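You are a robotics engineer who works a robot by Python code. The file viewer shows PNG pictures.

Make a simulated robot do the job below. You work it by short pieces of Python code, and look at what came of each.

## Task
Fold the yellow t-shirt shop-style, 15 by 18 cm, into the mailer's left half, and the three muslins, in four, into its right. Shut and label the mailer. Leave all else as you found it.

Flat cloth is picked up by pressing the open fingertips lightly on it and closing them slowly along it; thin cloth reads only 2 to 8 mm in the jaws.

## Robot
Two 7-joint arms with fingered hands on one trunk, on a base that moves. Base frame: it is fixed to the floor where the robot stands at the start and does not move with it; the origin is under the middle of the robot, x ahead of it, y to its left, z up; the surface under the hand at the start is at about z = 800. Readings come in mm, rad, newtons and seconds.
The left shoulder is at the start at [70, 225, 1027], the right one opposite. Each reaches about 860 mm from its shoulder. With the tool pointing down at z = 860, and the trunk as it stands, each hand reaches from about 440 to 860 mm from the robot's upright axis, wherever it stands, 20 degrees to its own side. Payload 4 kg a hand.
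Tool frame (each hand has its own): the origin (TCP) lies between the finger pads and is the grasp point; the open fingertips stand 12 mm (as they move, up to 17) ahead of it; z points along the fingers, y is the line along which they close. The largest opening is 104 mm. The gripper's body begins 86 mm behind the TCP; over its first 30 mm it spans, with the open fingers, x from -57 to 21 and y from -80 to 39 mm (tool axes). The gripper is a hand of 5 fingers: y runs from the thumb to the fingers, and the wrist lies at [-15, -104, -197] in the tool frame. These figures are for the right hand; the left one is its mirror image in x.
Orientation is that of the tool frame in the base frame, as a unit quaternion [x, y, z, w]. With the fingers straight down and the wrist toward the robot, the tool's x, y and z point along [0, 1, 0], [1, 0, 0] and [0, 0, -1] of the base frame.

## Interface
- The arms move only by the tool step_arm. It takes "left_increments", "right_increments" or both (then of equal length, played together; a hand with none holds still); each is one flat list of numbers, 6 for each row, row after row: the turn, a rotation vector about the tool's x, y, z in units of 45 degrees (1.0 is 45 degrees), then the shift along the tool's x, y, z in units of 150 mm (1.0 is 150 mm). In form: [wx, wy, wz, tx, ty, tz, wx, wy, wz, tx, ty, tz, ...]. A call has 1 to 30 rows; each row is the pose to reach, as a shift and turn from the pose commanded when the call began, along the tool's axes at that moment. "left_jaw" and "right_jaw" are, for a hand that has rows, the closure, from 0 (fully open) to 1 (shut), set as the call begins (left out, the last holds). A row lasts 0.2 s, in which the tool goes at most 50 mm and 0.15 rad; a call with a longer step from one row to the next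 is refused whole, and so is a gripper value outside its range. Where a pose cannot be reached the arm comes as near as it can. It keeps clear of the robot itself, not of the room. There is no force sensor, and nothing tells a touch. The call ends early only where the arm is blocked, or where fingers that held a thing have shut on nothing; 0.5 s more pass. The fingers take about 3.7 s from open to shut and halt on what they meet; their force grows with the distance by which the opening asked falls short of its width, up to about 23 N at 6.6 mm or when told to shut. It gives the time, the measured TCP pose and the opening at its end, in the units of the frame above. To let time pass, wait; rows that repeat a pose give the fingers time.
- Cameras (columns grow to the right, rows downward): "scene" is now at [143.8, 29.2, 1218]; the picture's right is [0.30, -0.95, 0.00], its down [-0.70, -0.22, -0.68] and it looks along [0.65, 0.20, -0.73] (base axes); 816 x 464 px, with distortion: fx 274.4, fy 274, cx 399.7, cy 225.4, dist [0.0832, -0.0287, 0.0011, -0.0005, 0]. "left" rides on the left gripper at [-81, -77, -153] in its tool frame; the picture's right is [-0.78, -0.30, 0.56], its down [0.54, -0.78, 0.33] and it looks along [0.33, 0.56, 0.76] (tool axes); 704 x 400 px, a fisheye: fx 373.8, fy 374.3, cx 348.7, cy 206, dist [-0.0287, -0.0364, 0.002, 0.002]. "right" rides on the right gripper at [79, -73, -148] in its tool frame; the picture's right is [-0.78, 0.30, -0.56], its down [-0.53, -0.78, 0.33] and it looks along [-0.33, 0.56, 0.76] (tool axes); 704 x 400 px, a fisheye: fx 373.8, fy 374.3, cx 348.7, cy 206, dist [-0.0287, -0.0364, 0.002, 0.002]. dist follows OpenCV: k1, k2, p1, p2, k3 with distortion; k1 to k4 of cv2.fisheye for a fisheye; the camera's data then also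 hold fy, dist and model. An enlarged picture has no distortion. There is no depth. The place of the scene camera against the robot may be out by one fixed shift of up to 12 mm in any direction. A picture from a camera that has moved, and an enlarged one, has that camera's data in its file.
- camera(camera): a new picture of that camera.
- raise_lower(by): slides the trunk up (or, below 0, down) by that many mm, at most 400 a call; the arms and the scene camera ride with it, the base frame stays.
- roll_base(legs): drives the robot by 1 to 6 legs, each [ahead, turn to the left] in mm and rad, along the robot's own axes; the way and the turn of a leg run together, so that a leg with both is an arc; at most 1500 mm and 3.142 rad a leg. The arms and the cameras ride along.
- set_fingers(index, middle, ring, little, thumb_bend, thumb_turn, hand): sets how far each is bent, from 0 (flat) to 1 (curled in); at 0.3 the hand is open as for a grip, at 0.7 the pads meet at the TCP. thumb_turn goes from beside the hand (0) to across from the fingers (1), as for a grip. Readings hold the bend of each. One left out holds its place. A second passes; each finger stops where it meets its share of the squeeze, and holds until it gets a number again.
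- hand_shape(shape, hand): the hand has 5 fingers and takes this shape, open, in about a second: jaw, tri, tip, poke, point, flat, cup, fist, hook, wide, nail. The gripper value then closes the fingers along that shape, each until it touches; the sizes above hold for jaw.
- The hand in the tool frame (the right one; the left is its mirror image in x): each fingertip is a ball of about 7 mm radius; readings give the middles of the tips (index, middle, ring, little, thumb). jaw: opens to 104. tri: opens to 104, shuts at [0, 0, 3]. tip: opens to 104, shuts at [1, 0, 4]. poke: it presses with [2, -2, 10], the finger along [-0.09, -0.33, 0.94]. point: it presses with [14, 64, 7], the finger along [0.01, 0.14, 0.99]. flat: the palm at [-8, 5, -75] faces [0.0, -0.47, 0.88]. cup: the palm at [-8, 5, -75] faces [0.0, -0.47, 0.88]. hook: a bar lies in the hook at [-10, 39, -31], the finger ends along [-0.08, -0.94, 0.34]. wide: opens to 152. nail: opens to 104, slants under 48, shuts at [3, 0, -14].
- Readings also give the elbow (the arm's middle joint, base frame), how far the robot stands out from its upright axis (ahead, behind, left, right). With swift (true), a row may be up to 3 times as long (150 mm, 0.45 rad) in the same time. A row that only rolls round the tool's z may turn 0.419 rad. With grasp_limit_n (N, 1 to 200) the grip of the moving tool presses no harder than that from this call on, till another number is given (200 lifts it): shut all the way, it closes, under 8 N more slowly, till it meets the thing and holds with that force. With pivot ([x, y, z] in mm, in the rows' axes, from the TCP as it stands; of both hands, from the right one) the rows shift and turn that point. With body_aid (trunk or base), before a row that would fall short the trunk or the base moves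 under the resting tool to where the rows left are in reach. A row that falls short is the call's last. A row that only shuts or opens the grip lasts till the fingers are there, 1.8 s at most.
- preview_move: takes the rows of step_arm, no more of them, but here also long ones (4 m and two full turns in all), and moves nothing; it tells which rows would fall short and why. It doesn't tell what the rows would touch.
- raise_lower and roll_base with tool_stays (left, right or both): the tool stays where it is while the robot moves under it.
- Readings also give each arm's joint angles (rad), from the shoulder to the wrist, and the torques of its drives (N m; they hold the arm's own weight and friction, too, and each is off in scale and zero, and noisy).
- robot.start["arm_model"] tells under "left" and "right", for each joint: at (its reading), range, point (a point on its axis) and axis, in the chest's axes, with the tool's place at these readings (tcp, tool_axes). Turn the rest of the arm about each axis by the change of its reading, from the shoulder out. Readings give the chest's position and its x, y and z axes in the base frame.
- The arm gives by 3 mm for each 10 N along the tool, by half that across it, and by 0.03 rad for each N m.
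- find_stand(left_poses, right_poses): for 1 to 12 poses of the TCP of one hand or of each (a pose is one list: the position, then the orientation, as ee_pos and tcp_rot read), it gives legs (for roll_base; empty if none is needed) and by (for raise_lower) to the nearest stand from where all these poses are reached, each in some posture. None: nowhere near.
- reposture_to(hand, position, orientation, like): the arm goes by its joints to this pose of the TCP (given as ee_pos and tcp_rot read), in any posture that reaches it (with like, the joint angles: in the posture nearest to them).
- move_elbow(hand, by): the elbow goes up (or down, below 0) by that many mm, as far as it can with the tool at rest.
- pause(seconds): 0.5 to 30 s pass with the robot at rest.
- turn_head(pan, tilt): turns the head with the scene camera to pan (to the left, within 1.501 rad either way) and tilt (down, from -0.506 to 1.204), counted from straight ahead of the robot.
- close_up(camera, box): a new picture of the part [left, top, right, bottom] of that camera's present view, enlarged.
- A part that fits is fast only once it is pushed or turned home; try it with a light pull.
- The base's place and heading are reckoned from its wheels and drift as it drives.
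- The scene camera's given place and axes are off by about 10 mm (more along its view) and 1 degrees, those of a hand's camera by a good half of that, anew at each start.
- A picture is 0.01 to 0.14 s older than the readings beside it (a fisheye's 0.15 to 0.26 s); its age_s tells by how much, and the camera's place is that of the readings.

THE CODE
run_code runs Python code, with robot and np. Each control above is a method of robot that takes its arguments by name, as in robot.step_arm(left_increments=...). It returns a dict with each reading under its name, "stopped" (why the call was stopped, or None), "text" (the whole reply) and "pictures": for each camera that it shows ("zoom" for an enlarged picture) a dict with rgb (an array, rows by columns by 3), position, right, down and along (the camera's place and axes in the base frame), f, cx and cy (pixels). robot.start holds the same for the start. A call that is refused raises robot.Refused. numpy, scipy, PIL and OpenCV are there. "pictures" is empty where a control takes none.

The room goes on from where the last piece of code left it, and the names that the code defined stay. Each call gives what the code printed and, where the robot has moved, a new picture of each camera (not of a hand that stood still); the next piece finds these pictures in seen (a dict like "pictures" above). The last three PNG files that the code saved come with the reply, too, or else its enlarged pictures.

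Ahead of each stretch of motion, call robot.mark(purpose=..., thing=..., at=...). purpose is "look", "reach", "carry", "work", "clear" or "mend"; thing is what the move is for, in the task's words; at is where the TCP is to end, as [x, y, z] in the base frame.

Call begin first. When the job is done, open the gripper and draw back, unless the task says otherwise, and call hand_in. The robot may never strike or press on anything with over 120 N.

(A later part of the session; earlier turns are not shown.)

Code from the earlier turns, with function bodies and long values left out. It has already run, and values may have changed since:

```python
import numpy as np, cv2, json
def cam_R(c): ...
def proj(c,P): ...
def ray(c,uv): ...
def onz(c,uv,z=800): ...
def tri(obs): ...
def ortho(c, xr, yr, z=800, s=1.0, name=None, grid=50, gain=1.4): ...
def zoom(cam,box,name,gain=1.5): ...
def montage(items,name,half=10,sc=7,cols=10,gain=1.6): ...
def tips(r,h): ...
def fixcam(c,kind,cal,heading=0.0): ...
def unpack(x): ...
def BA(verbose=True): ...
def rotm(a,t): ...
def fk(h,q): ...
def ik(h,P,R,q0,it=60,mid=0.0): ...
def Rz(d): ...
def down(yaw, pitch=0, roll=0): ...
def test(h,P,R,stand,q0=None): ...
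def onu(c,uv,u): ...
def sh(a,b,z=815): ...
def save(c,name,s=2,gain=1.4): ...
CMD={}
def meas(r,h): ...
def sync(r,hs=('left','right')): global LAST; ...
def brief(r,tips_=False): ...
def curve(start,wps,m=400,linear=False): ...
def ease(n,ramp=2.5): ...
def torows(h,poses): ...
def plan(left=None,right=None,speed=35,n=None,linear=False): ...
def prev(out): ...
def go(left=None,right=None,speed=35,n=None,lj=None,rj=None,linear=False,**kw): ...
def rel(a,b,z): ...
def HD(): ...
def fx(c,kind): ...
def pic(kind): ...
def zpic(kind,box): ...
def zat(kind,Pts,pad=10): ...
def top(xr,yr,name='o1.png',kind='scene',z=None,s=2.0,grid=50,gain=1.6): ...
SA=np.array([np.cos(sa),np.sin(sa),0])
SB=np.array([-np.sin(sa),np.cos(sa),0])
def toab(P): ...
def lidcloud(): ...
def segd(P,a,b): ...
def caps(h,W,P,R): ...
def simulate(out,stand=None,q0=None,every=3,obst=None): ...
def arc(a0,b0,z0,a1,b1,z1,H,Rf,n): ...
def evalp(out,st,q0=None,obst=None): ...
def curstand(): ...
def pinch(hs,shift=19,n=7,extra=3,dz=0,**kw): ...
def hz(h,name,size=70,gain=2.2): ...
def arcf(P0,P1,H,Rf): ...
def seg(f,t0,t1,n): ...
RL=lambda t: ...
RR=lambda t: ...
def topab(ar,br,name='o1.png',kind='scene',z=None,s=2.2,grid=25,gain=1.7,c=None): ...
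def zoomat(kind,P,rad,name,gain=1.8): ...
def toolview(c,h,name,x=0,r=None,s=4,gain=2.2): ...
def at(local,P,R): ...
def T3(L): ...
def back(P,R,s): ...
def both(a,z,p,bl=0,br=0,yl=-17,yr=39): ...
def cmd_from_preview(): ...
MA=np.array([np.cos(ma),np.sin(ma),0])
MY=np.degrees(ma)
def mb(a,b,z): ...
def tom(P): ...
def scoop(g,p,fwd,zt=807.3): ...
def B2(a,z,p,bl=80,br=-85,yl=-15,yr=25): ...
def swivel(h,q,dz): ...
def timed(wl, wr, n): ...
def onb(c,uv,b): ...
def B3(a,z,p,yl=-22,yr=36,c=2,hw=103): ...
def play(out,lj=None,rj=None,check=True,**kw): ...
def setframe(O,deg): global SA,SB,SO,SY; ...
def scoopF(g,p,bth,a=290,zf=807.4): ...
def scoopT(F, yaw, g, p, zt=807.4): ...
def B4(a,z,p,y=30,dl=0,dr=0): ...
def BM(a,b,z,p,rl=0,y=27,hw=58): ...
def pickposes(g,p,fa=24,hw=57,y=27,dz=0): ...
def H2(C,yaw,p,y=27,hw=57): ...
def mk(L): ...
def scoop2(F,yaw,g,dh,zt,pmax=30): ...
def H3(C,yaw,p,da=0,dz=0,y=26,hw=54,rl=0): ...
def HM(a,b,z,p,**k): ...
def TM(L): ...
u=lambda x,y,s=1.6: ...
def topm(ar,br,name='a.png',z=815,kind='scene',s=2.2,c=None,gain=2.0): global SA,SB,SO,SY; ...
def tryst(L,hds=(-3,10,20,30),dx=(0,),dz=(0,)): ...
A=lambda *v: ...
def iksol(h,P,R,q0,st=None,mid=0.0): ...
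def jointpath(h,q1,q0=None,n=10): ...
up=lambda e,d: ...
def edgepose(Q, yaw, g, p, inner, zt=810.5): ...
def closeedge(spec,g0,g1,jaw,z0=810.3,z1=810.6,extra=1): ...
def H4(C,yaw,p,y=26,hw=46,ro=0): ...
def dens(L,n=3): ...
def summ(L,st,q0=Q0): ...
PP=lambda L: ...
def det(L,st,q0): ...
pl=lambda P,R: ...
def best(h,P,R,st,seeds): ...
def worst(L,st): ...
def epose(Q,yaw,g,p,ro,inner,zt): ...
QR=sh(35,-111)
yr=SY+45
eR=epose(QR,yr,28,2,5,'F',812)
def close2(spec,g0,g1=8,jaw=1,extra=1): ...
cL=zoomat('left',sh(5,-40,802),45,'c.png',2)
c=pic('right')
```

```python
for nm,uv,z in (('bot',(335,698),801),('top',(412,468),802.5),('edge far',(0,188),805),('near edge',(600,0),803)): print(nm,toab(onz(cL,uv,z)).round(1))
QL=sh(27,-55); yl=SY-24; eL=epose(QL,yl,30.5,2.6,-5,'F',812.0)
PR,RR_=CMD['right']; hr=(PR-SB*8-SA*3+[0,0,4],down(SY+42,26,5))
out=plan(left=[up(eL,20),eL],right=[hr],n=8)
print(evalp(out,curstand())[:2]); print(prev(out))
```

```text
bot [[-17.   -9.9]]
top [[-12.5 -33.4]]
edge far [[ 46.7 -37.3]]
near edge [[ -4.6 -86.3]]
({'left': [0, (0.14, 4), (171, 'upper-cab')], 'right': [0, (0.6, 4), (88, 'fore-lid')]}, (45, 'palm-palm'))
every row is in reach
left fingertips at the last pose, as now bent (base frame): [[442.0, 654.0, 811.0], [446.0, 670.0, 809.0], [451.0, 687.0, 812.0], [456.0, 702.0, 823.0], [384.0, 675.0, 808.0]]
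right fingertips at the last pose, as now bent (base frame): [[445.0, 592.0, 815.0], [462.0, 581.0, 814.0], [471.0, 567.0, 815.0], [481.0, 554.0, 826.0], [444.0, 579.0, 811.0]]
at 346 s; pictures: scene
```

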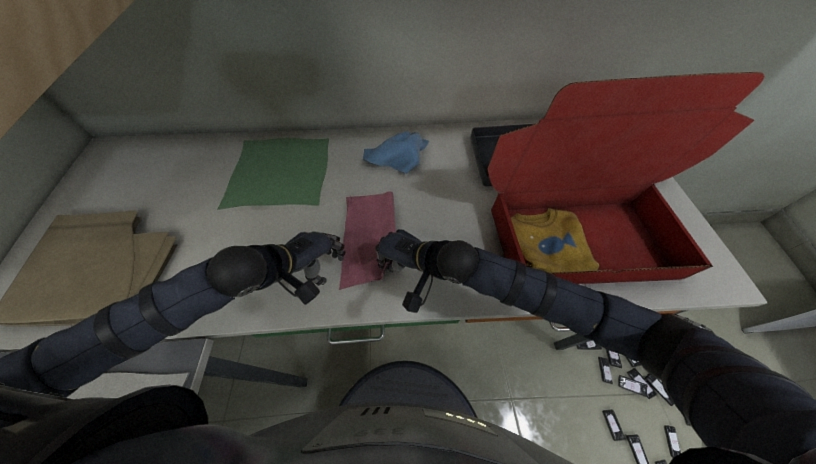

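```python
QL=sh(26,-60); eL=epose(QL,yl,30.5,2.8,-5,'F',812.0)
ol=plan(left=[up(eL,22),eL],n=9)['left']; orr=plan(right=[hr],n=5)['right']; orr+= [orr[-1]]*(len(ol)-len(orr))
robot.mark(purpose='reach',thing='pink muslin',at=list(map(float,eL[0])))
r=play({'left':ol,'right':orr},tips_=True)
hz('left','a.png',95); zoomat('right',eL[0],60,'b.png',2);
```

```text
t=348.0 stopped=None base=[43.5, 527.9, -0.046] chest z=1236.3
 left: [413.1 662.7 813.5] err [1.2 0.6 1.5] rot err 0.2 w=46.5 q=[-0.15  0.73 -0.61  2.3   0.09 -1.1   0.76] elbow=[116.0, 963.0, 984.0]
    tips [[-5.4, 30.8, 4.4], [10.9, 31.1, 3.8], [27.4, 31.3, -0.9], [43.1, 33.5, -11.8], [0.3, -31.7, 2.7]] bend [0.52, 0.52, 0.52, 0.52, 0.53, 1.0]
 right: [448.1 582.6 817.6] err [ 0.5 -0.5  0. ] rot err 0.3 w=0.0 q=[ 0.38  0.52 -1.18  1.91  0.26 -0.49  0.41] elbow=[217.0, 147.0, 965.0]
    tips [[7.1, 4.1, 5.1], [-12.4, 5.6, 5.1], [-27.6, -0.2, 1.4], [-43.5, 1.7, -12.9], [0.1, -7.6, 4.5]] bend [0.68, 0.7, 0.72, 0.72, 0.7, 1.0]
  >> left joints allow a turn about the tool's z of: [5.061, -1.571] | right joints allow a turn about the tool's z of: [1.047, -2.967]
at 348 s; pictures: scene, right, left, a.png, b.png
```

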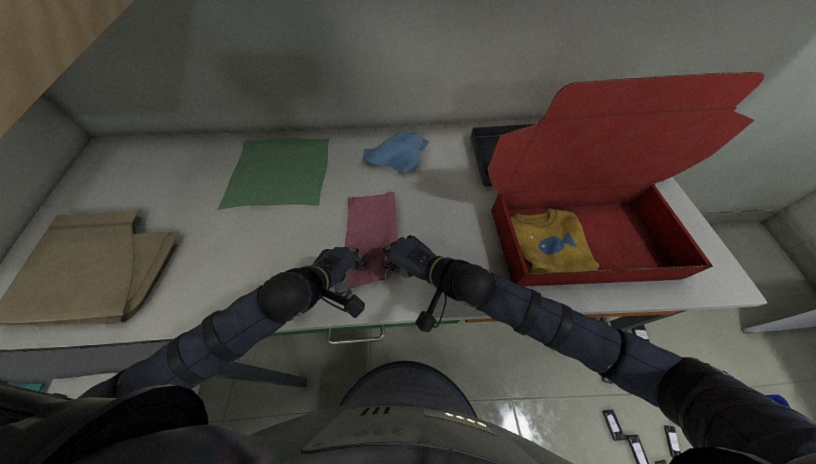

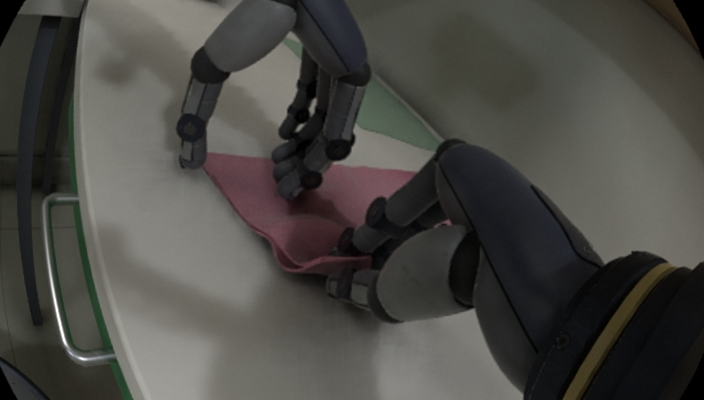

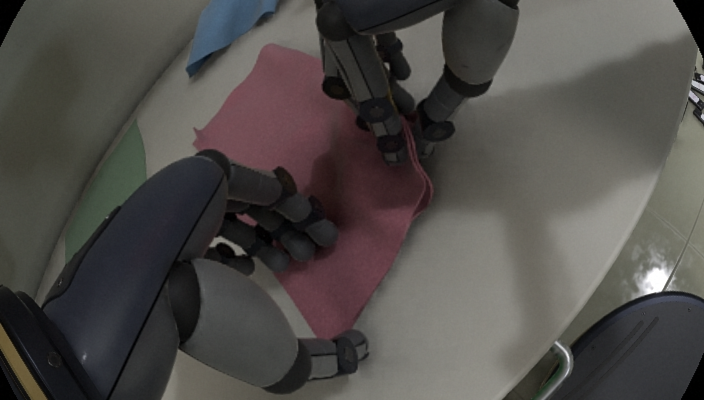

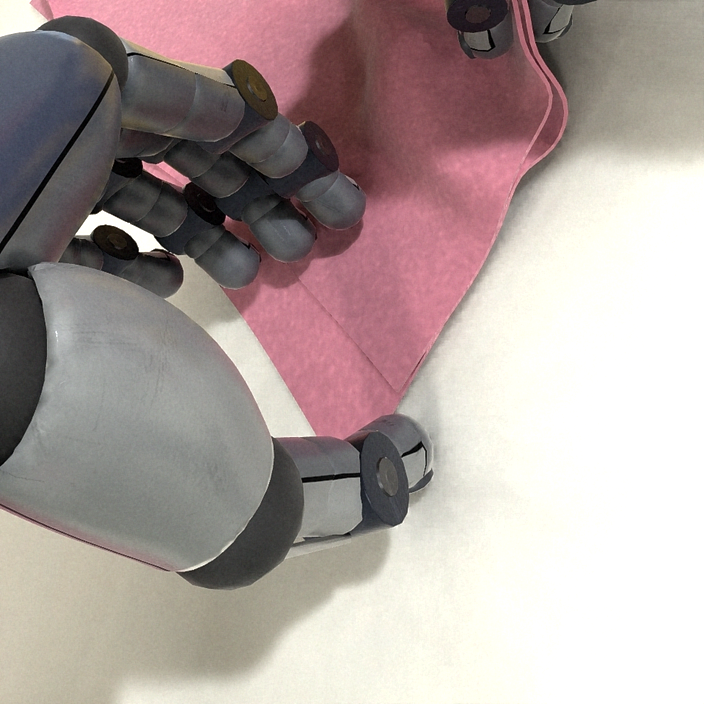

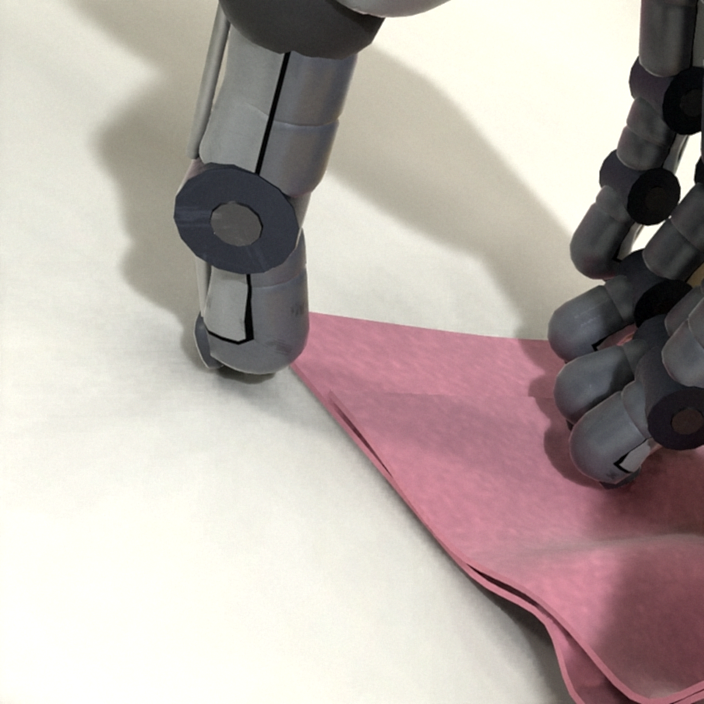

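```python
r=close2({'left':(QL,yl,'F',3,12,-5,812.2,813.2,3)},30.5)
hz('left','a.png',95); zoomat('right',CMD['left'][0],60,'b.png',2);
```

```text
t=350.4 stopped=None base=[43.5, 527.9, -0.046] chest z=1236.2
 left: [431.7 657.8 815. ] err [1.4 0.5 1.8] rot err 0.4 w=0.0 q=[-0.23  0.71 -0.58  2.27 -0.08 -0.91  0.8 ] elbow=[96.0, 959.0, 982.0]
    tips [[-5.6, 4.6, 4.2], [10.6, 2.9, 3.4], [28.4, -0.7, -0.9], [43.1, 1.8, -11.3], [0.0, -9.5, 4.1]] bend [0.68, 0.71, 0.72, 0.72, 0.7, 1.0]
 right: [448.  582.6 817.5] err [ 0.4 -0.5 -0.1] rot err 0.3 w=0.0 q=[ 0.38  0.52 -1.18  1.91  0.26 -0.49  0.41] elbow=[217.0, 147.0, 964.0]
    tips [[7.1, 4.1, 5.1], [-12.4, 5.6, 5.1], [-27.6, -0.2, 1.4], [-43.5, 1.7, -12.9], [0.1, -7.6, 4.5]] bend [0.68, 0.7, 0.72, 0.72, 0.7, 1.0]
  >> left joints allow a turn about the tool's z of: [5.236, -1.396]
at 350 s; pictures: scene, left, a.png, b.png
```

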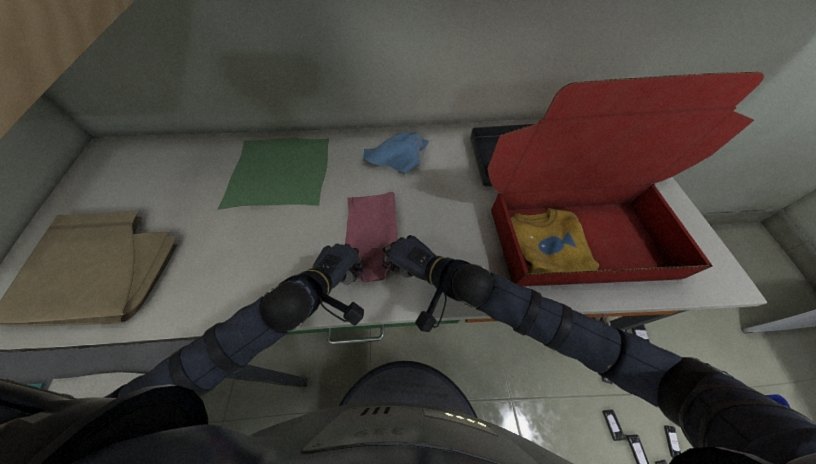

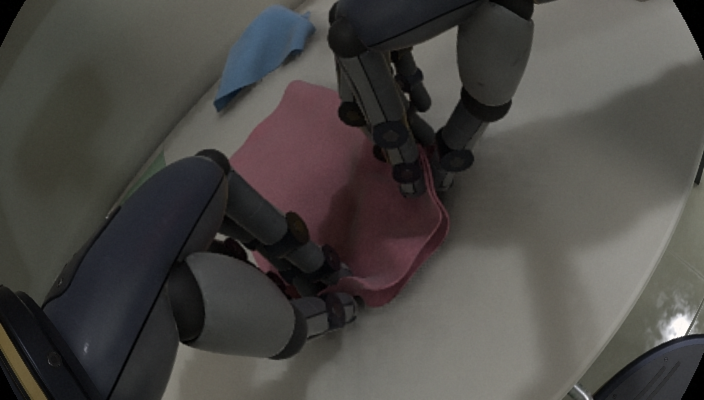

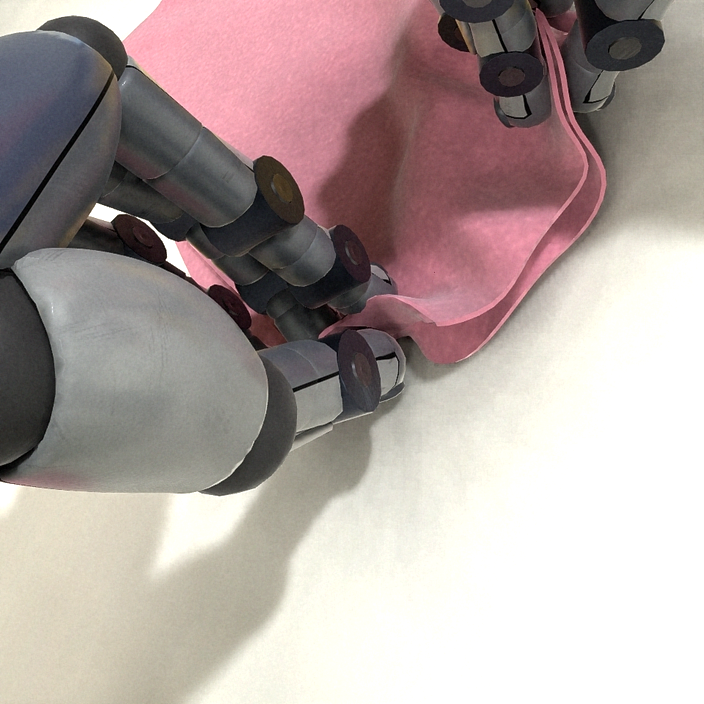

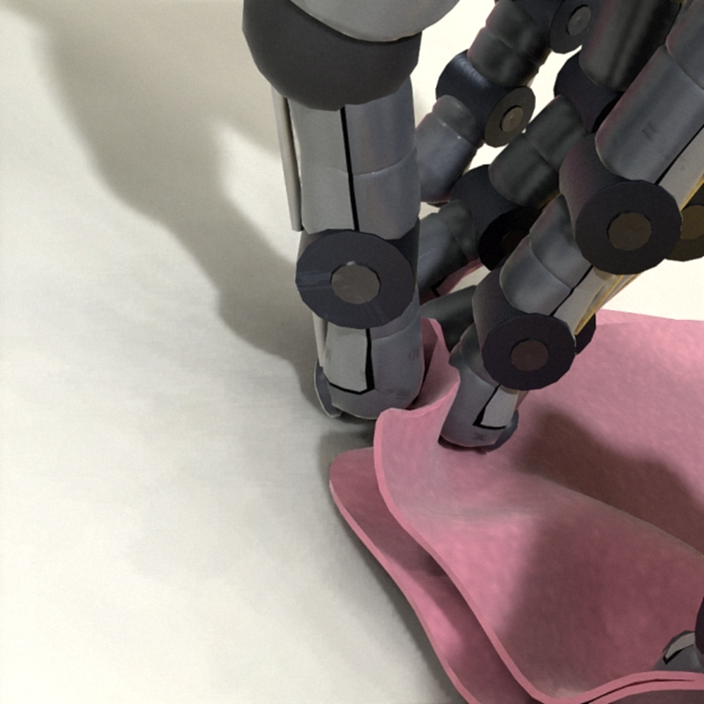

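```python
print(toab(CMD['left'][0]),toab(CMD['right'][0]))
robot.mark(purpose='carry',thing='pink muslin',at=list(map(float,mb(65,-43,850))))
wl=[(sh(18,-52,828),down(SY-26,18,-4)),(sh(42,-47,868),down(SY-28,27,-3))]
wr=[(sh(22,-132,830),down(SY+39,27,4)),(sh(48,-135,866),down(SY+32,28,3))]
r=play(timed(wl,wr,7),tips_=True)
zoomat('right',CMD['left'][0]+[0,0,-20],70,'a.png',2); zoomat('left',CMD['right'][0]+[0,0,-20],70,'b.png',2); hz('left','c.png',110)
```

```text
[ 15.557 -55.007] [  20.463 -130.981]
t=352.2 stopped=None base=[43.5, 527.9, -0.046] chest z=1236.2
 left: [455.8 669.9 868.8] err [0.7 0.4 0.8] rot err 0.3 w=0.0 q=[-0.33  0.77 -0.46  2.33 -0.24 -0.67  0.85] elbow=[76.0, 976.0, 1000.0]
    tips [[-6.8, 5.6, 4.9], [10.6, 2.9, 3.4], [28.4, -0.7, -0.9], [43.1, 1.8, -11.3], [-0.5, -9.2, 4.2]] bend [0.67, 0.71, 0.72, 0.72, 0.7, 1.0]
 right: [475.3 583.7 866.3] err [-0.1  0.   0.3] rot err 0.4 w=0.0 q=[ 0.27  0.41 -1.01  2.02  0.05 -0.71  0.48] elbow=[196.0, 179.0, 942.0]
    tips [[7.1, 4.1, 5.1], [-12.4, 5.6, 5.1], [-27.6, -0.2, 1.4], [-43.5, 1.7, -12.9], [0.1, -7.6, 4.5]] bend [0.68, 0.7, 0.72, 0.72, 0.7, 1.0]
  >> left joints allow a turn about the tool's z of: [0.873, -1.222] | right joints allow a turn about the tool's z of: [0.873, -2.967]
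at 352 s; pictures: scene, right, left, a.png, b.png, c.png
```

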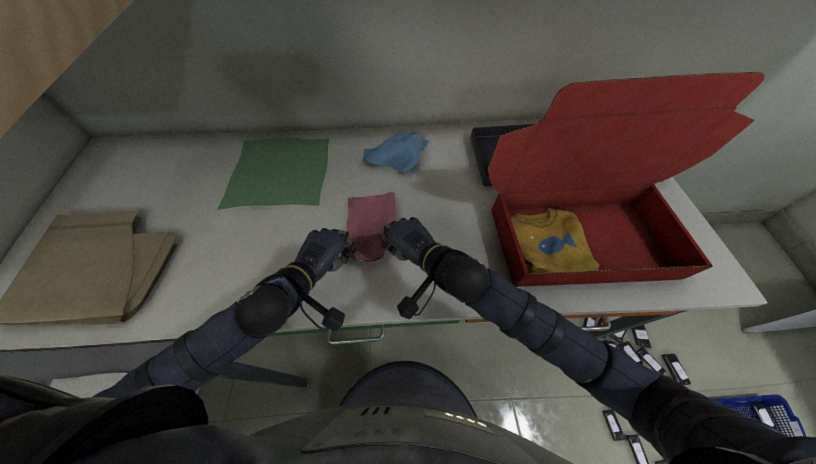

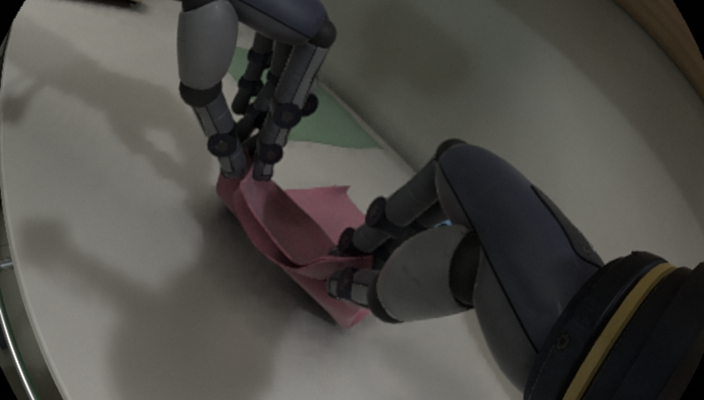

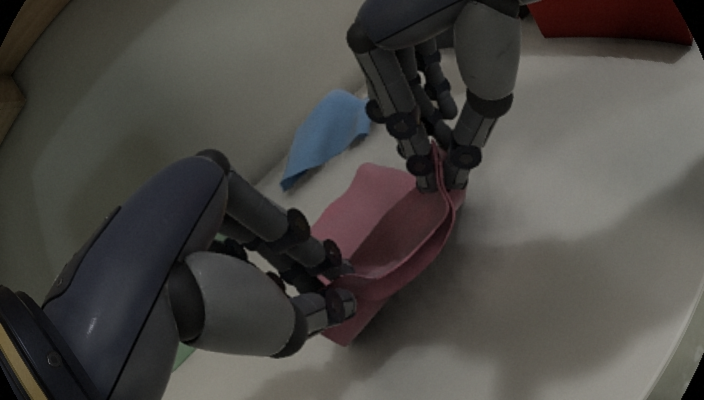

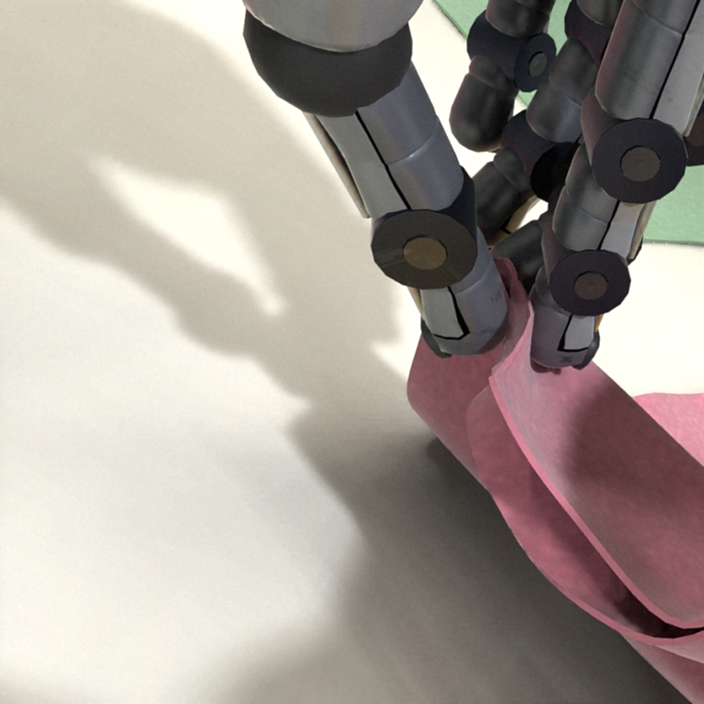

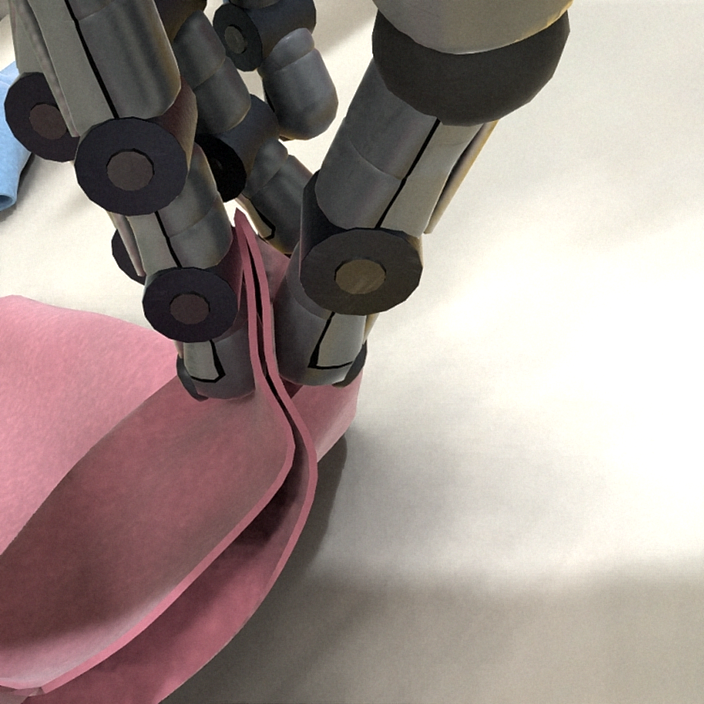

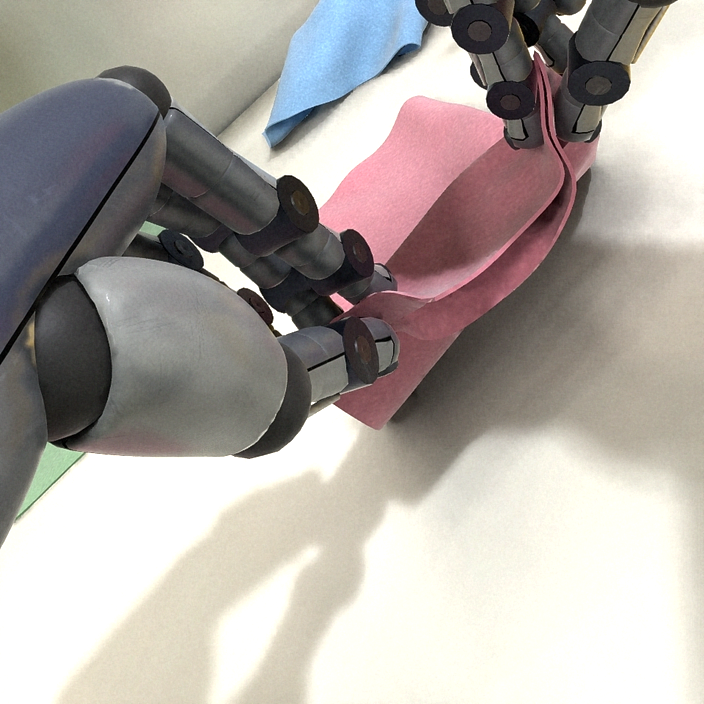

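```python
k4=dict(y=29,hw=45,ro=2)
w=[H4((535,625,940),SY,30,**k4),H4((590,600,1020),SY+2,32,**k4),H4((585,520,1085),14,34,**k4),H4((555,435,1122),18,34,**k4)]
out=timed([x[0] for x in w],[x[1] for x in w],17)
simulate(out); print(prev(out))
```

```text
2 | l e0 m0.18(q4) elb[ 118.  982. 1001.] clr 184 upper-cab | r e0 m0.50(q4) elb[225. 187. 949.] clr 114 fore-lid | arms 48 cam-cam
 5 | l e0 m0.19(q4) elb[ 184.  981. 1006.] clr 156 fore-cab | r e0 m0.53(q4) elb[278. 191. 975.] clr 116 fore-lid | arms 48 cam-cam
 8 | l e0 m0.19(q4) elb[ 249.  947. 1000.] clr 135 fore-cab | r e0 m0.54(q4) elb[ 315.  166. 1016.] clr 100 wrist-lid | arms 50 cam-cam
11 | l e0 m0.18(q4) elb[313. 868. 989.] clr 142 upper-cab | r e0 m0.45(q4) elb[ 303.  102. 1057.] clr 87 wrist-lid | arms 53 cam-cam
14 | l e0 m0.23(q4) elb[354. 775. 996.] clr 151 upper-cab | r e0 m0.41(q4) elb[ 264.   41. 1103.] clr 58 palm-lid | arms 53 cam-cam
16 | l e0 m0.25(q4) elb[358. 748. 999.] clr 146 fing-lid | r e0 m0.40(q4) elb[ 248.   27. 1115.] clr 55 palm-lid | arms 53 cam-cam
every row is in reach
left fingertips at the last pose, as now bent (base frame): [[547.0, 470.0, 1123.0], [548.0, 488.0, 1121.0], [546.0, 506.0, 1122.0], [544.0, 522.0, 1132.0], [536.0, 478.0, 1115.0]]
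right fingertips at the last pose, as now bent (base frame): [[568.0, 402.0, 1121.0], [582.0, 390.0, 1121.0], [590.0, 375.0, 1121.0], [598.0, 360.0, 1133.0], [566.0, 390.0, 1115.0]]
at 352 s; pictures: scene
```

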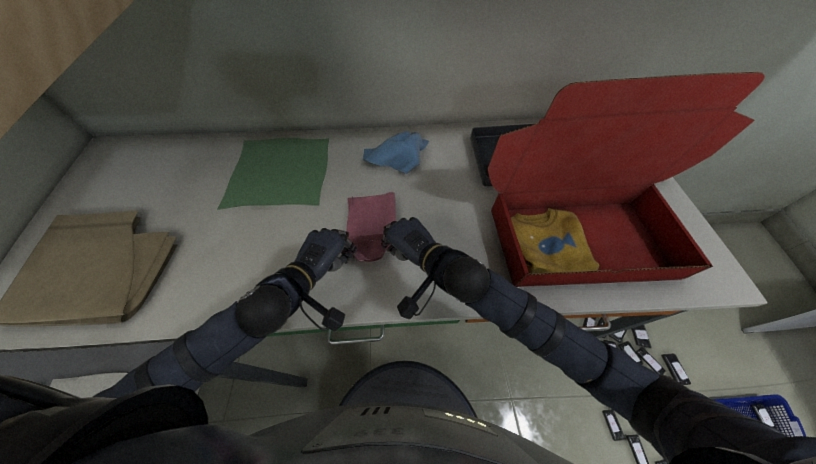

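```python
r=play(timed([x[0] for x in w[:2]],[x[1] for x in w[:2]],9))
if r['left_elbow'][2]<1110 and r['right_elbow'][2]<1150:
    r=play(timed([x[0] for x in w[2:]],[x[1] for x in w[2:]],9),tips_=True)
cL=pic('left'); cR=pic('right'); save(cL,'a.png',1.5,1.8); save(cR,'b.png',1.5,1.8); zoomat('scene',A(560,435,1000),150,'c.png');
```

```text
t=354.5 stopped=None base=[43.5, 527.9, -0.046] chest z=1235.8
 left: [ 581.6  644.2 1021.5] err [0.5 0.1 1.5] rot err 0.4 w=0.0 q=[ 0.34  0.71 -0.54  2.31  0.18 -1.06  0.72] elbow=[241.0, 952.0, 999.0]
 right: [ 598.9  556.1 1020.6] err [0.  0.2 0.6] rot err 0.4 w=0.0 q=[ 0.71  0.41 -0.88  1.96  0.48 -0.87  0.42] elbow=[313.0, 173.0, 1010.0]
  >> left joints allow a turn about the tool's z of: [5.061, -1.571] | right joints allow a turn about the tool's z of: [1.222, -3.665]
t=357.2 stopped=None base=[43.5, 527.9, -0.046] chest z=1236.2
 left: [ 541.3  477.6 1123.1] err [ 0.2 -0.2  1.1] rot err 0.2 w=0.0 q=[ 0.74  0.08 -0.92  2.26 -0.23 -1.75  0.76] elbow=[361.0, 750.0, 1002.0]
    tips [[-6.8, 5.6, 4.9], [10.6, 2.9, 3.4], [28.4, -0.7, -0.9], [43.1, 1.8, -11.3], [-0.5, -9.2, 4.2]] bend [0.67, 0.71, 0.72, 0.72, 0.7, 1.0]
 right: [ 569.3  392.4 1122.6] err [0.4 0.2 0.6] rot err 0.4 w=0.0 q=[ 0.81  0.98 -0.67  2.12  1.31 -0.72  0.04] elbow=[248.0, 28.0, 1113.0]
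    tips [[7.1, 4.1, 5.1], [-12.4, 4.4, 4.7], [-27.6, -0.2, 1.4], [-43.5, 1.7, -12.9], [0.1, -7.6, 4.5]] bend [0.68, 0.7, 0.72, 0.72, 0.7, 1.0]
  >> left joints allow a turn about the tool's z of: [4.712, -0.524] | right joints allow a turn about the tool's z of: [2.443, -3.316]
at 359 s; pictures: scene, right, left, a.png, b.png, c.png
```

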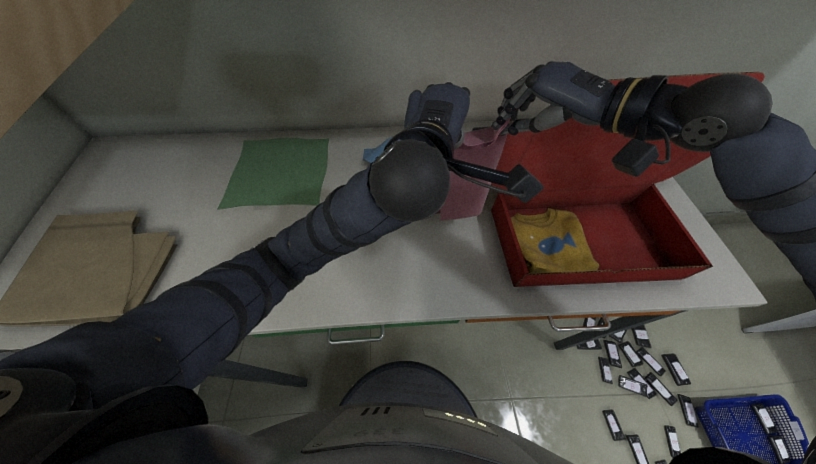

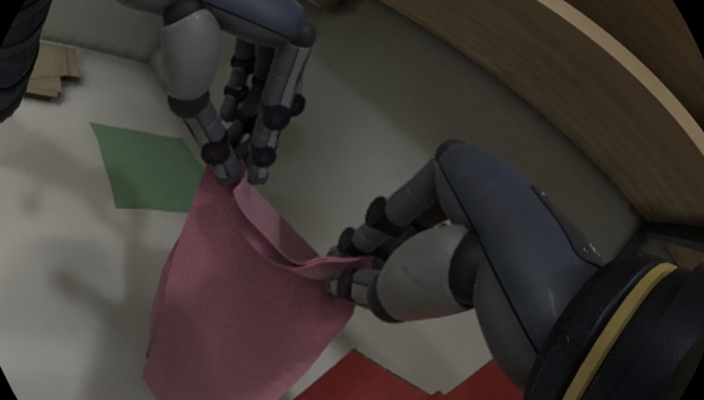

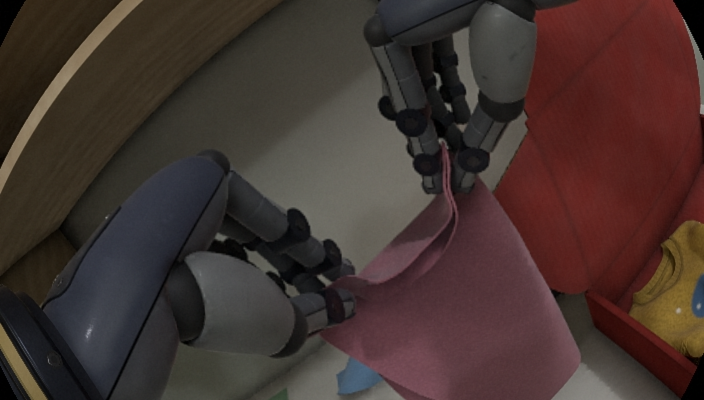

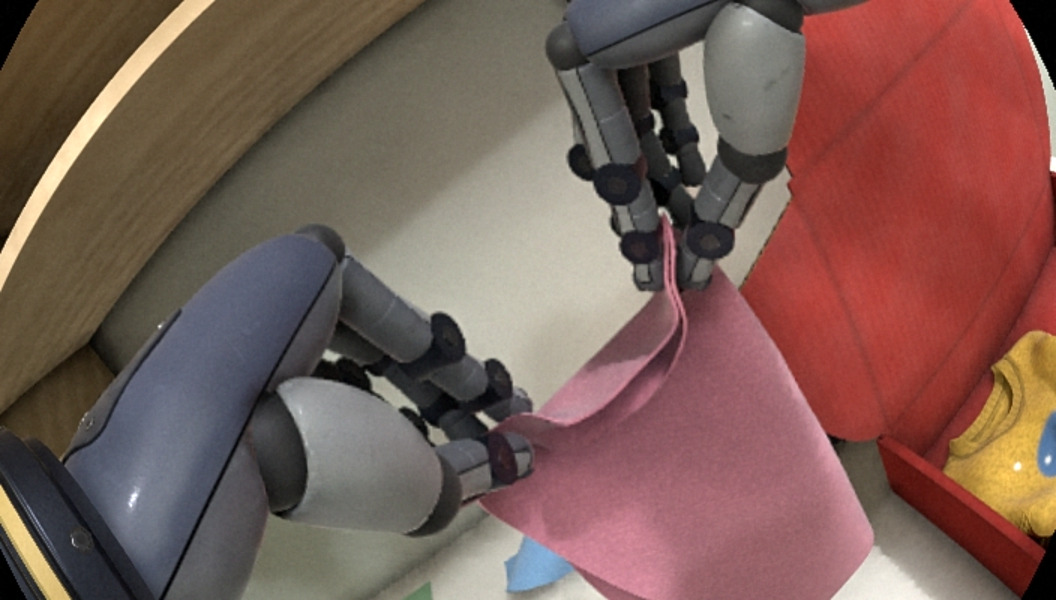

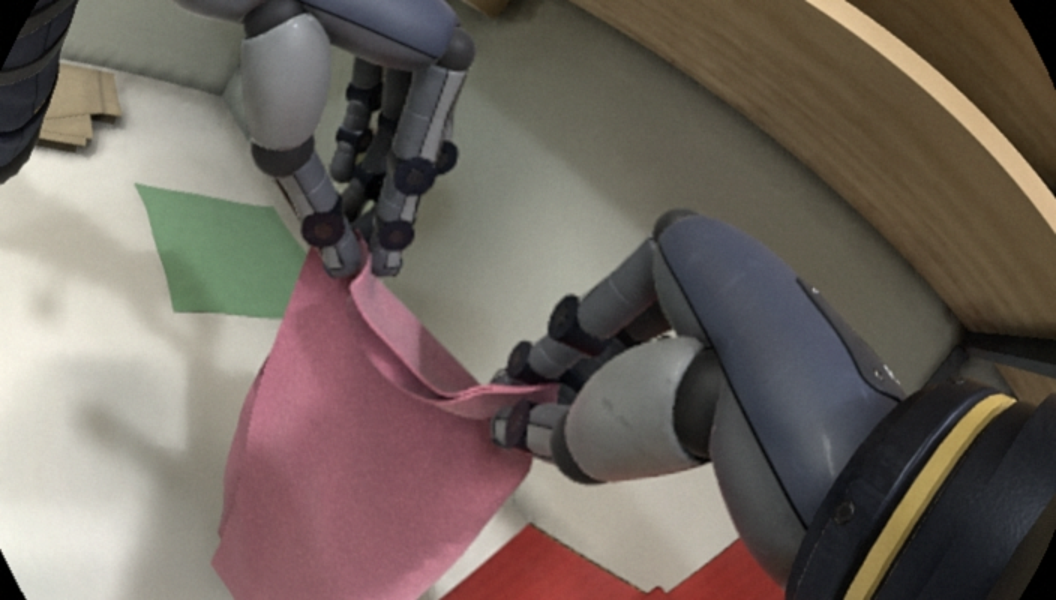

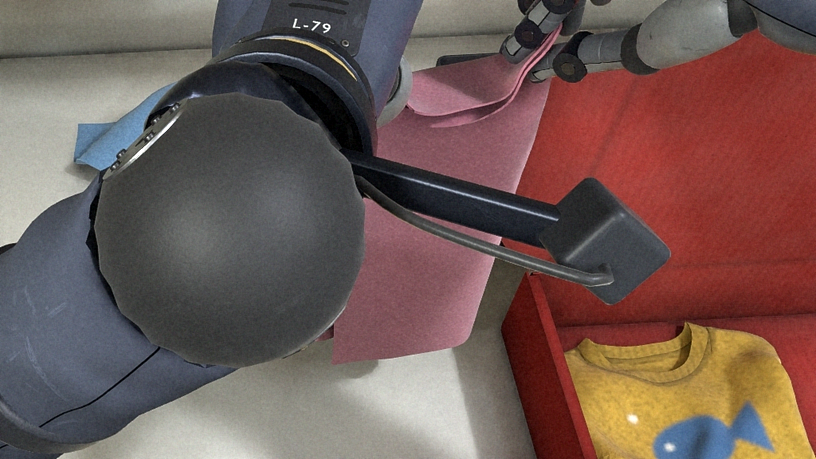

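```python
cS=zoomat('scene',A(560,435,1000),150,'c.png')
for nm,ob in (('LR',[(cL,(581,360)),(cS,(468,343))]),('LL',[(cR,(142,376)),(cS,(331,363))])):
    X,e=tri(ob); print(nm,X.round(1),np.round(e,1))
print(CMD['left'][0],CMD['right'][0])
```

```text
LR [559.1 373.1 886.2] [0.8 0.8]
LL [547.3 466.3 871.3] [0.3 0.3]
[ 541.094  477.798 1122.   ] [ 568.906  392.202 1122.   ]
at 359 s; pictures: c.png
```

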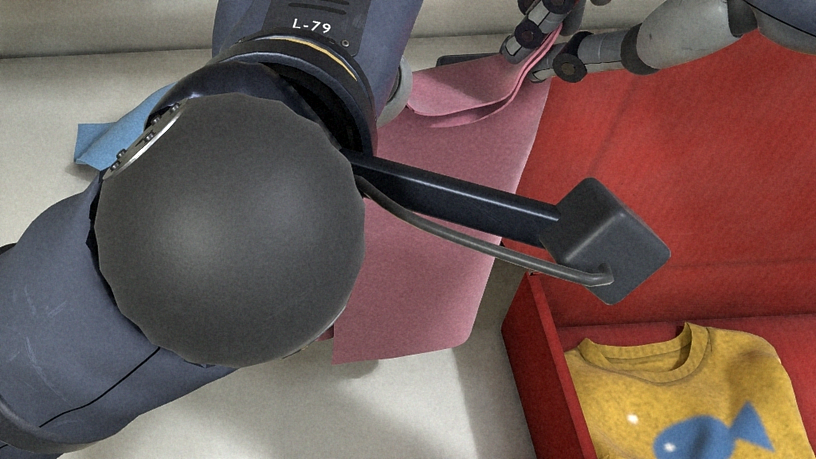

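```python
X,e=tri([(cR,(146,357)),(cS,(322,338))]); print('far layer corner',X.round(1),e)
r=go(left=[up(CMD['left'],17)],right=[up(CMD['right'],6)],n=3)
r=robot.roll_base(legs=[[0,-0.87],[90,0.36]]); sync(r); brief(r)
c=pic('scene'); save(c,'a.png',2)
```

```text
far layer corner [549.9 475.1 897.2] [0.7448769724089195, 0.7448769724089498]
t=360.2 stopped=None base=[43.5, 527.9, -0.046] chest z=1236.2
 left: [ 541.5  478.2 1139.7] err [0.4 0.4 0.7] rot err 0.4 w=0.0 q=[ 0.78  0.05 -0.89  2.26 -0.2  -1.79  0.74] elbow=[369.0, 742.0, 1010.0]
 right: [ 569.2  392.9 1128.7] err [0.3 0.7 0.7] rot err 0.4 w=0.0 q=[ 0.82  0.97 -0.67  2.12  1.32 -0.73  0.05] elbow=[250.0, 28.0, 1115.0]
  >> left joints allow a turn about the tool's z of: [4.712, -0.524] | right joints allow a turn about the tool's z of: [2.443, -3.316]
t=364.9 stopped=None base=[114.0, 466.7, -0.58] chest z=1236.2
 left: [ 512.6  172.9 1140.1] err [0. 0. 0.] rot err 0.0 w=0.0 q=[ 0.78  0.05 -0.89  2.26 -0.22 -1.8   0.74] elbow=[498.0, 486.0, 1009.9]
 right: [ 493.6   85.4 1128.8] err [0. 0. 0.] rot err 0.0 w=0.0 q=[ 0.83  0.97 -0.67  2.12  1.32 -0.74  0.05] elbow=[35.0, -68.0, 1115.0]
at 366 s; pictures: scene, right, left, a.png
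```

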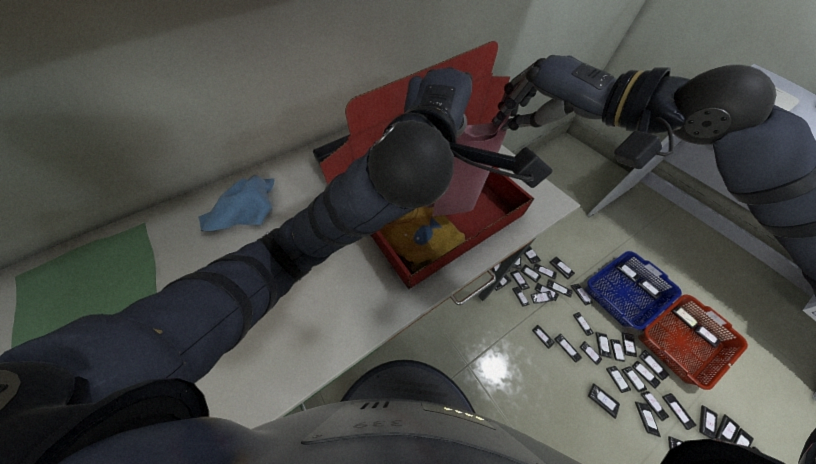

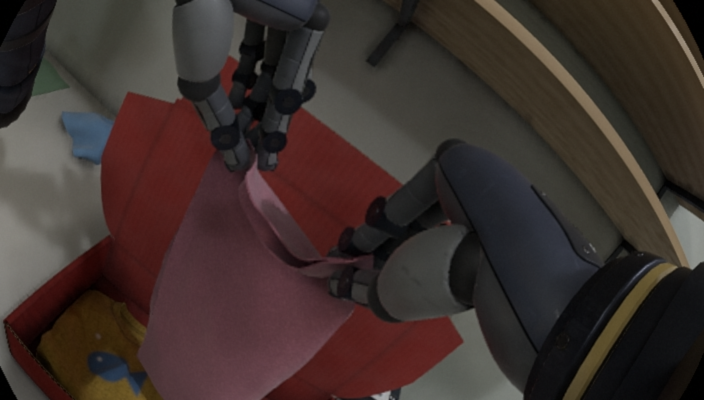

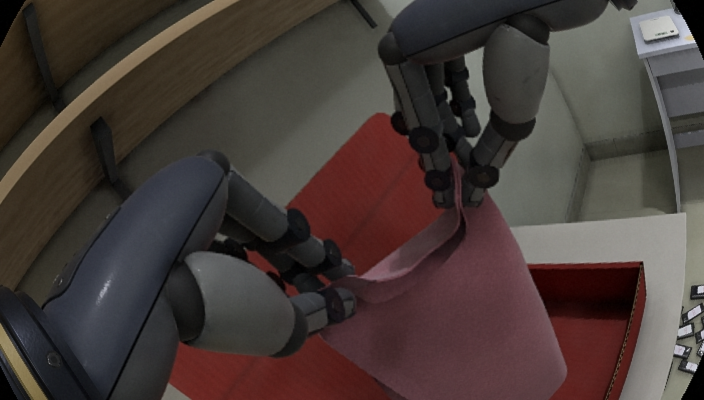

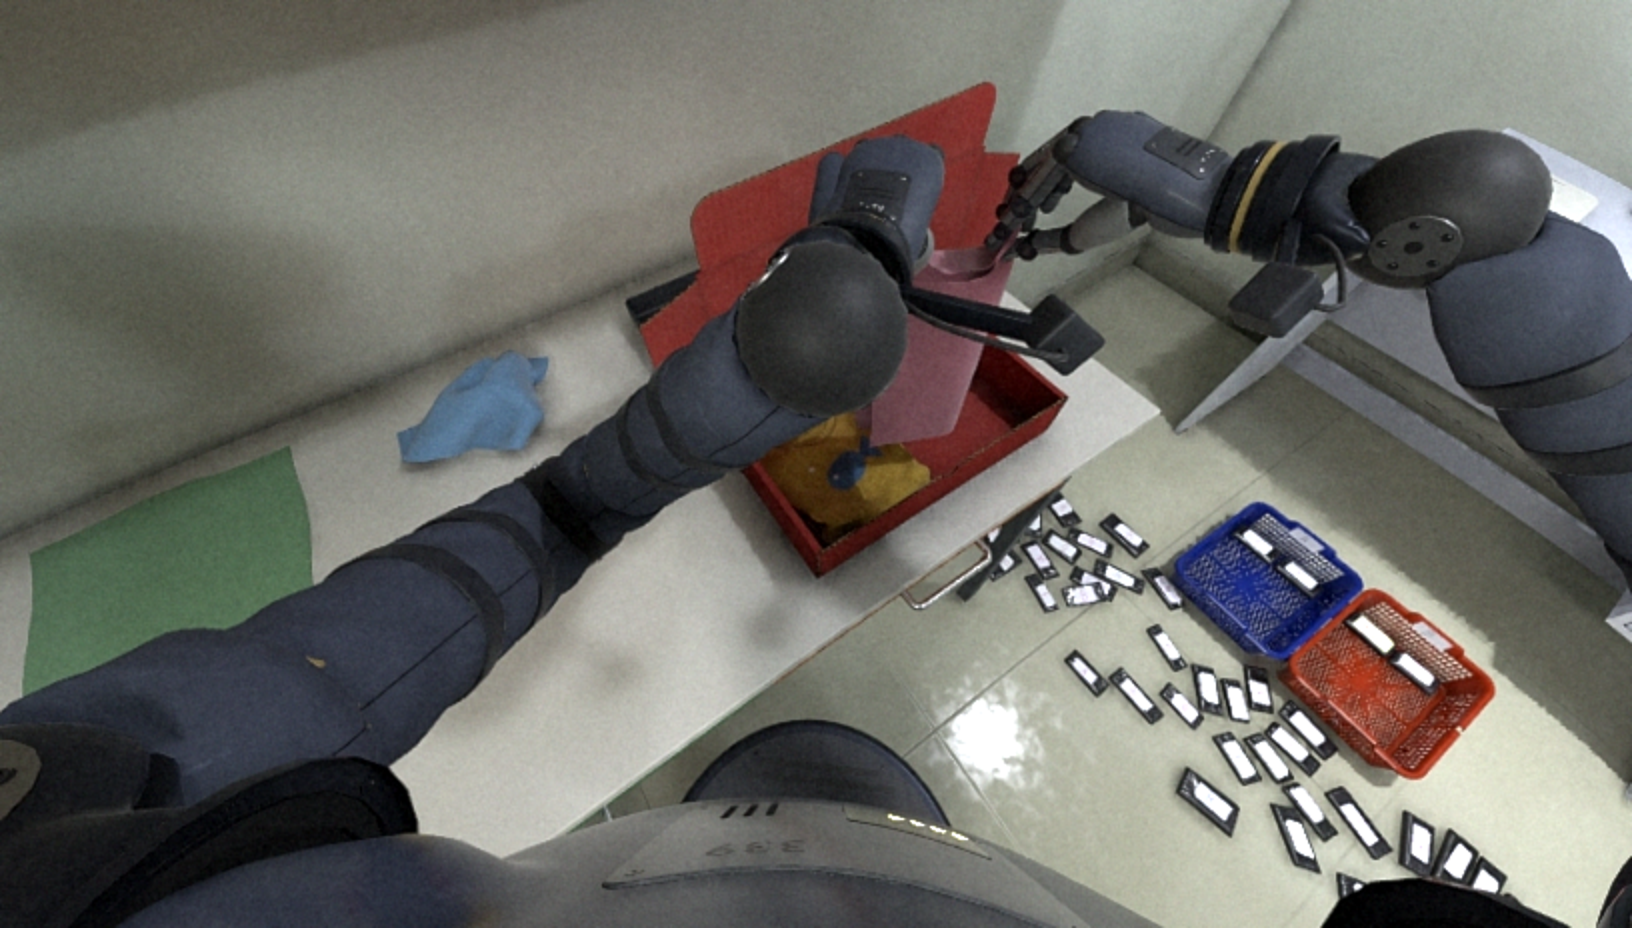

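```python
cL=pic('left'); cR=pic('right')
z1=zpic('scene',[385,245,435,295]); save(z1,'a.png',1,1.8)
z2=zpic('scene',[505,175,555,225]); save(z2,'b.png',1,1.8)
for nm,c_,uv,z in (('FL rim S',c,(410,273.5),872),('FL bot S',c,(409.5,288),800),('FR rim S',c,(533.5,198.5),872),('FR rim L',cL,(643.5,262.5),872),('FL rim R',cR,(5,322),872),('BL rim R',cR,(108,237),872)):
    P=onz(c_,uv,z)[0]; print(nm,P.round(1),tom(P).round(1))
```

```text
FL rim S [428.2 286.7 872. ] [  5.4 176.5]
FL bot S [422.9 289.5 800. ] [  0.3 179.9]
FR rim S [460.5 -73.9 872. ] [  -0.7 -185.4]
FR rim L [453.9 -70.9 872. ] [  -7.  -181.7]
FL rim R [419.  296.4 872. ] [ -2.8 187.1]
BL rim R [629.5 320.8 872. ] [209.2 189.2]
at 367 s; pictures: a.png, b.png
```

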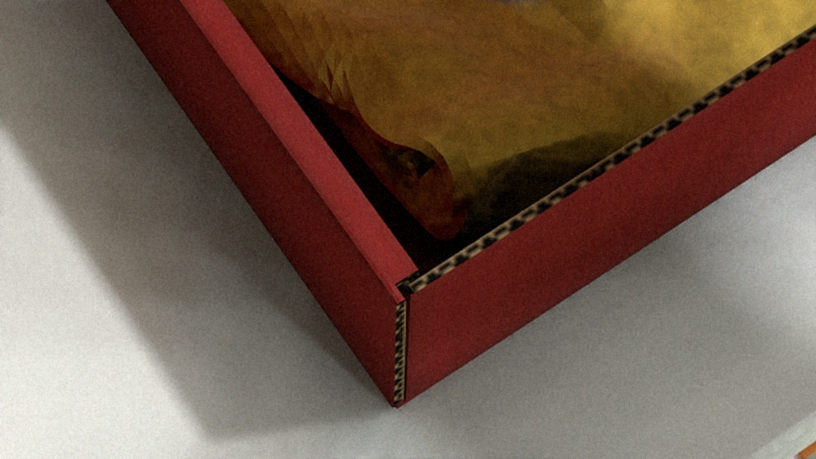

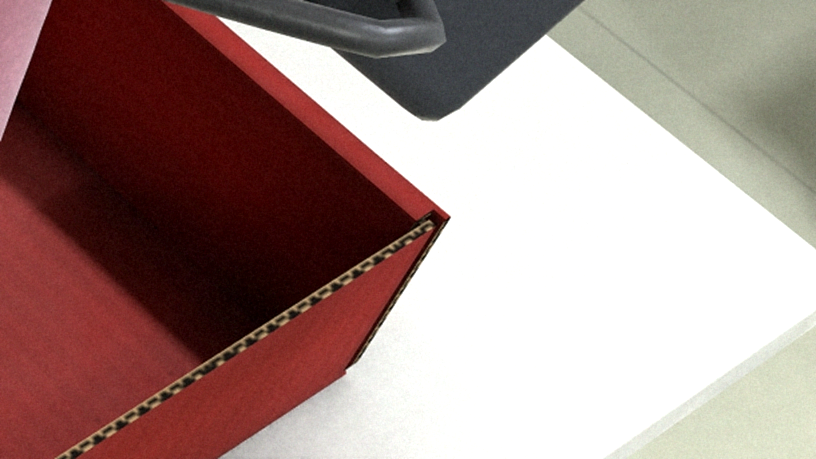

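```python
for nm,ob in (('LR',[(cL,(566,378)),(c,(475.5,216.5))]),('LL',[(cR,(139,357)),(c,(435,223))])):
    X,e=tri(ob); print(nm,X.round(1),np.round(e,1))
PL,PR=CMD['left'][0],CMD['right'][0]; print(PL,PR,tom(PL),tom(PR), np.degrees(np.arctan2(*(PL-PR)[:2]*[-1,1])))
def HD2(a,b,z,p,yaw=None,dz=11,y=29,hw=45,ro=2,da=0):
    yaw=MY-4 if yaw is None else yaw
    (Pl,Rl),(Pr,Rr)=H4(mb(a,b,z),yaw,p,y=y,hw=hw,ro=ro); d=MA*da/2+[0,0,dz/2]
    return (Pl+d,Rl),(Pr-d,Rr)
w1=[HD2(45,-50,1130,34,yaw=-4),HD2(24,-92,1110,33),HD2(22,-92,1062,31)]
w2=[HD2(55,-92,1040,30),HD2(110,-92,980,27),HD2(166,-92,915,24)]
w3=[HD2(130,-92,882,22,dz=6,da=-5),HD2(72,-92,850,20,dz=2,da=-8)]
out=timed([x[0] for x in w1+w2+w3],[x[1] for x in w1+w2+w3],30)
simulate(out); print(prev(out))
```

```text
LR [481.8  89.8 889.7] [6.6 6.6]
LL [515.1 175.5 882.9] [7.9 7.9]
[ 512.6  172.9 1140.1] [ 493.6   85.4 1128.8] [77.186 54.444] [ 49.018 -30.549] -12.25118042339938
 2 | l e0 m0.20(q6) elb[ 476.  453. 1014.] clr 117 fing-lid | r e0 m0.53(q4) elb[  28.  -69. 1120.] clr 143 fing-lid | arms 53 cam-cam
 5 | l e0 m0.16(q2) elb[ 440.  407. 1026.] clr 130 upper-lid | r e0 m0.77(q4) elb[  34.  -67. 1113.] clr 155 fing-lid | arms 53 cam-cam
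 8 | l e0 m0.10(q2) elb[ 423.  398. 1024.] clr 124 upper-lid | r e0 m0.89(q5) elb[  38.  -60. 1097.] clr 164 fing-lid | arms 50 cam-cam
11 | l e0 m0.18(q2) elb[ 429.  421. 1007.] clr 124 upper-lid | r e0 m0.96(q6) elb[  57.  -51. 1079.] clr 143 fing-lid | arms 48 cam-cam
14 | l e0 m0.26(q2) elb[446. 445. 998.] clr 95 palm-lid | r e0 m0.96(q6) elb[  99.  -39. 1065.] clr 102 fing-lid | arms 44 cam-cam
17 | l e0 m0.34(q2) elb[458. 465. 992.] clr 57 palm-lid | r e0 m0.96(q6) elb[ 138.  -23. 1056.] clr 65 palm-lid | arms 41 cam-cam
20 | l e0 m0.40(q2) elb[472. 482. 992.] clr 14 palm-lid | r e0 m0.83(q2) elb[ 186.   -1. 1055.] clr 21 palm-lid | arms 38 cam-cam
23 | l e0 m0.39(q2) elb[460. 483. 984.] clr 30 palm-lid | r e0 m0.84(q2) elb[ 177.    3. 1043.] clr 24 fing-lid | arms 33 cam-cam
26 | l e0 m0.34(q2) elb[439. 477. 974.] clr 50 wrist-lid | r e0 m0.92(q2) elb[ 138.   -1. 1028.] clr 11 fing-lid | arms 30 cam-cam
29 | l e0 m0.30(q2) elb[426. 471. 970.] clr 33 palm-lid | r e0 m0.98(q2) elb[ 112.   -4. 1021.] clr 8 fing-lid | arms 28 cam-cam
every row is in reach
left fingertips at the last pose, as now bent (base frame): [[521.0, 62.0, 848.0], [527.0, 79.0, 848.0], [530.0, 97.0, 850.0], [535.0, 112.0, 861.0], [511.0, 74.0, 844.0]]
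right fingertips at the last pose, as now bent (base frame): [[530.0, -9.0, 846.0], [540.0, -25.0, 845.0], [544.0, -41.0, 847.0], [550.0, -56.0, 859.0], [524.0, -20.0, 843.0]]
at 367 s; pictures: scene
```

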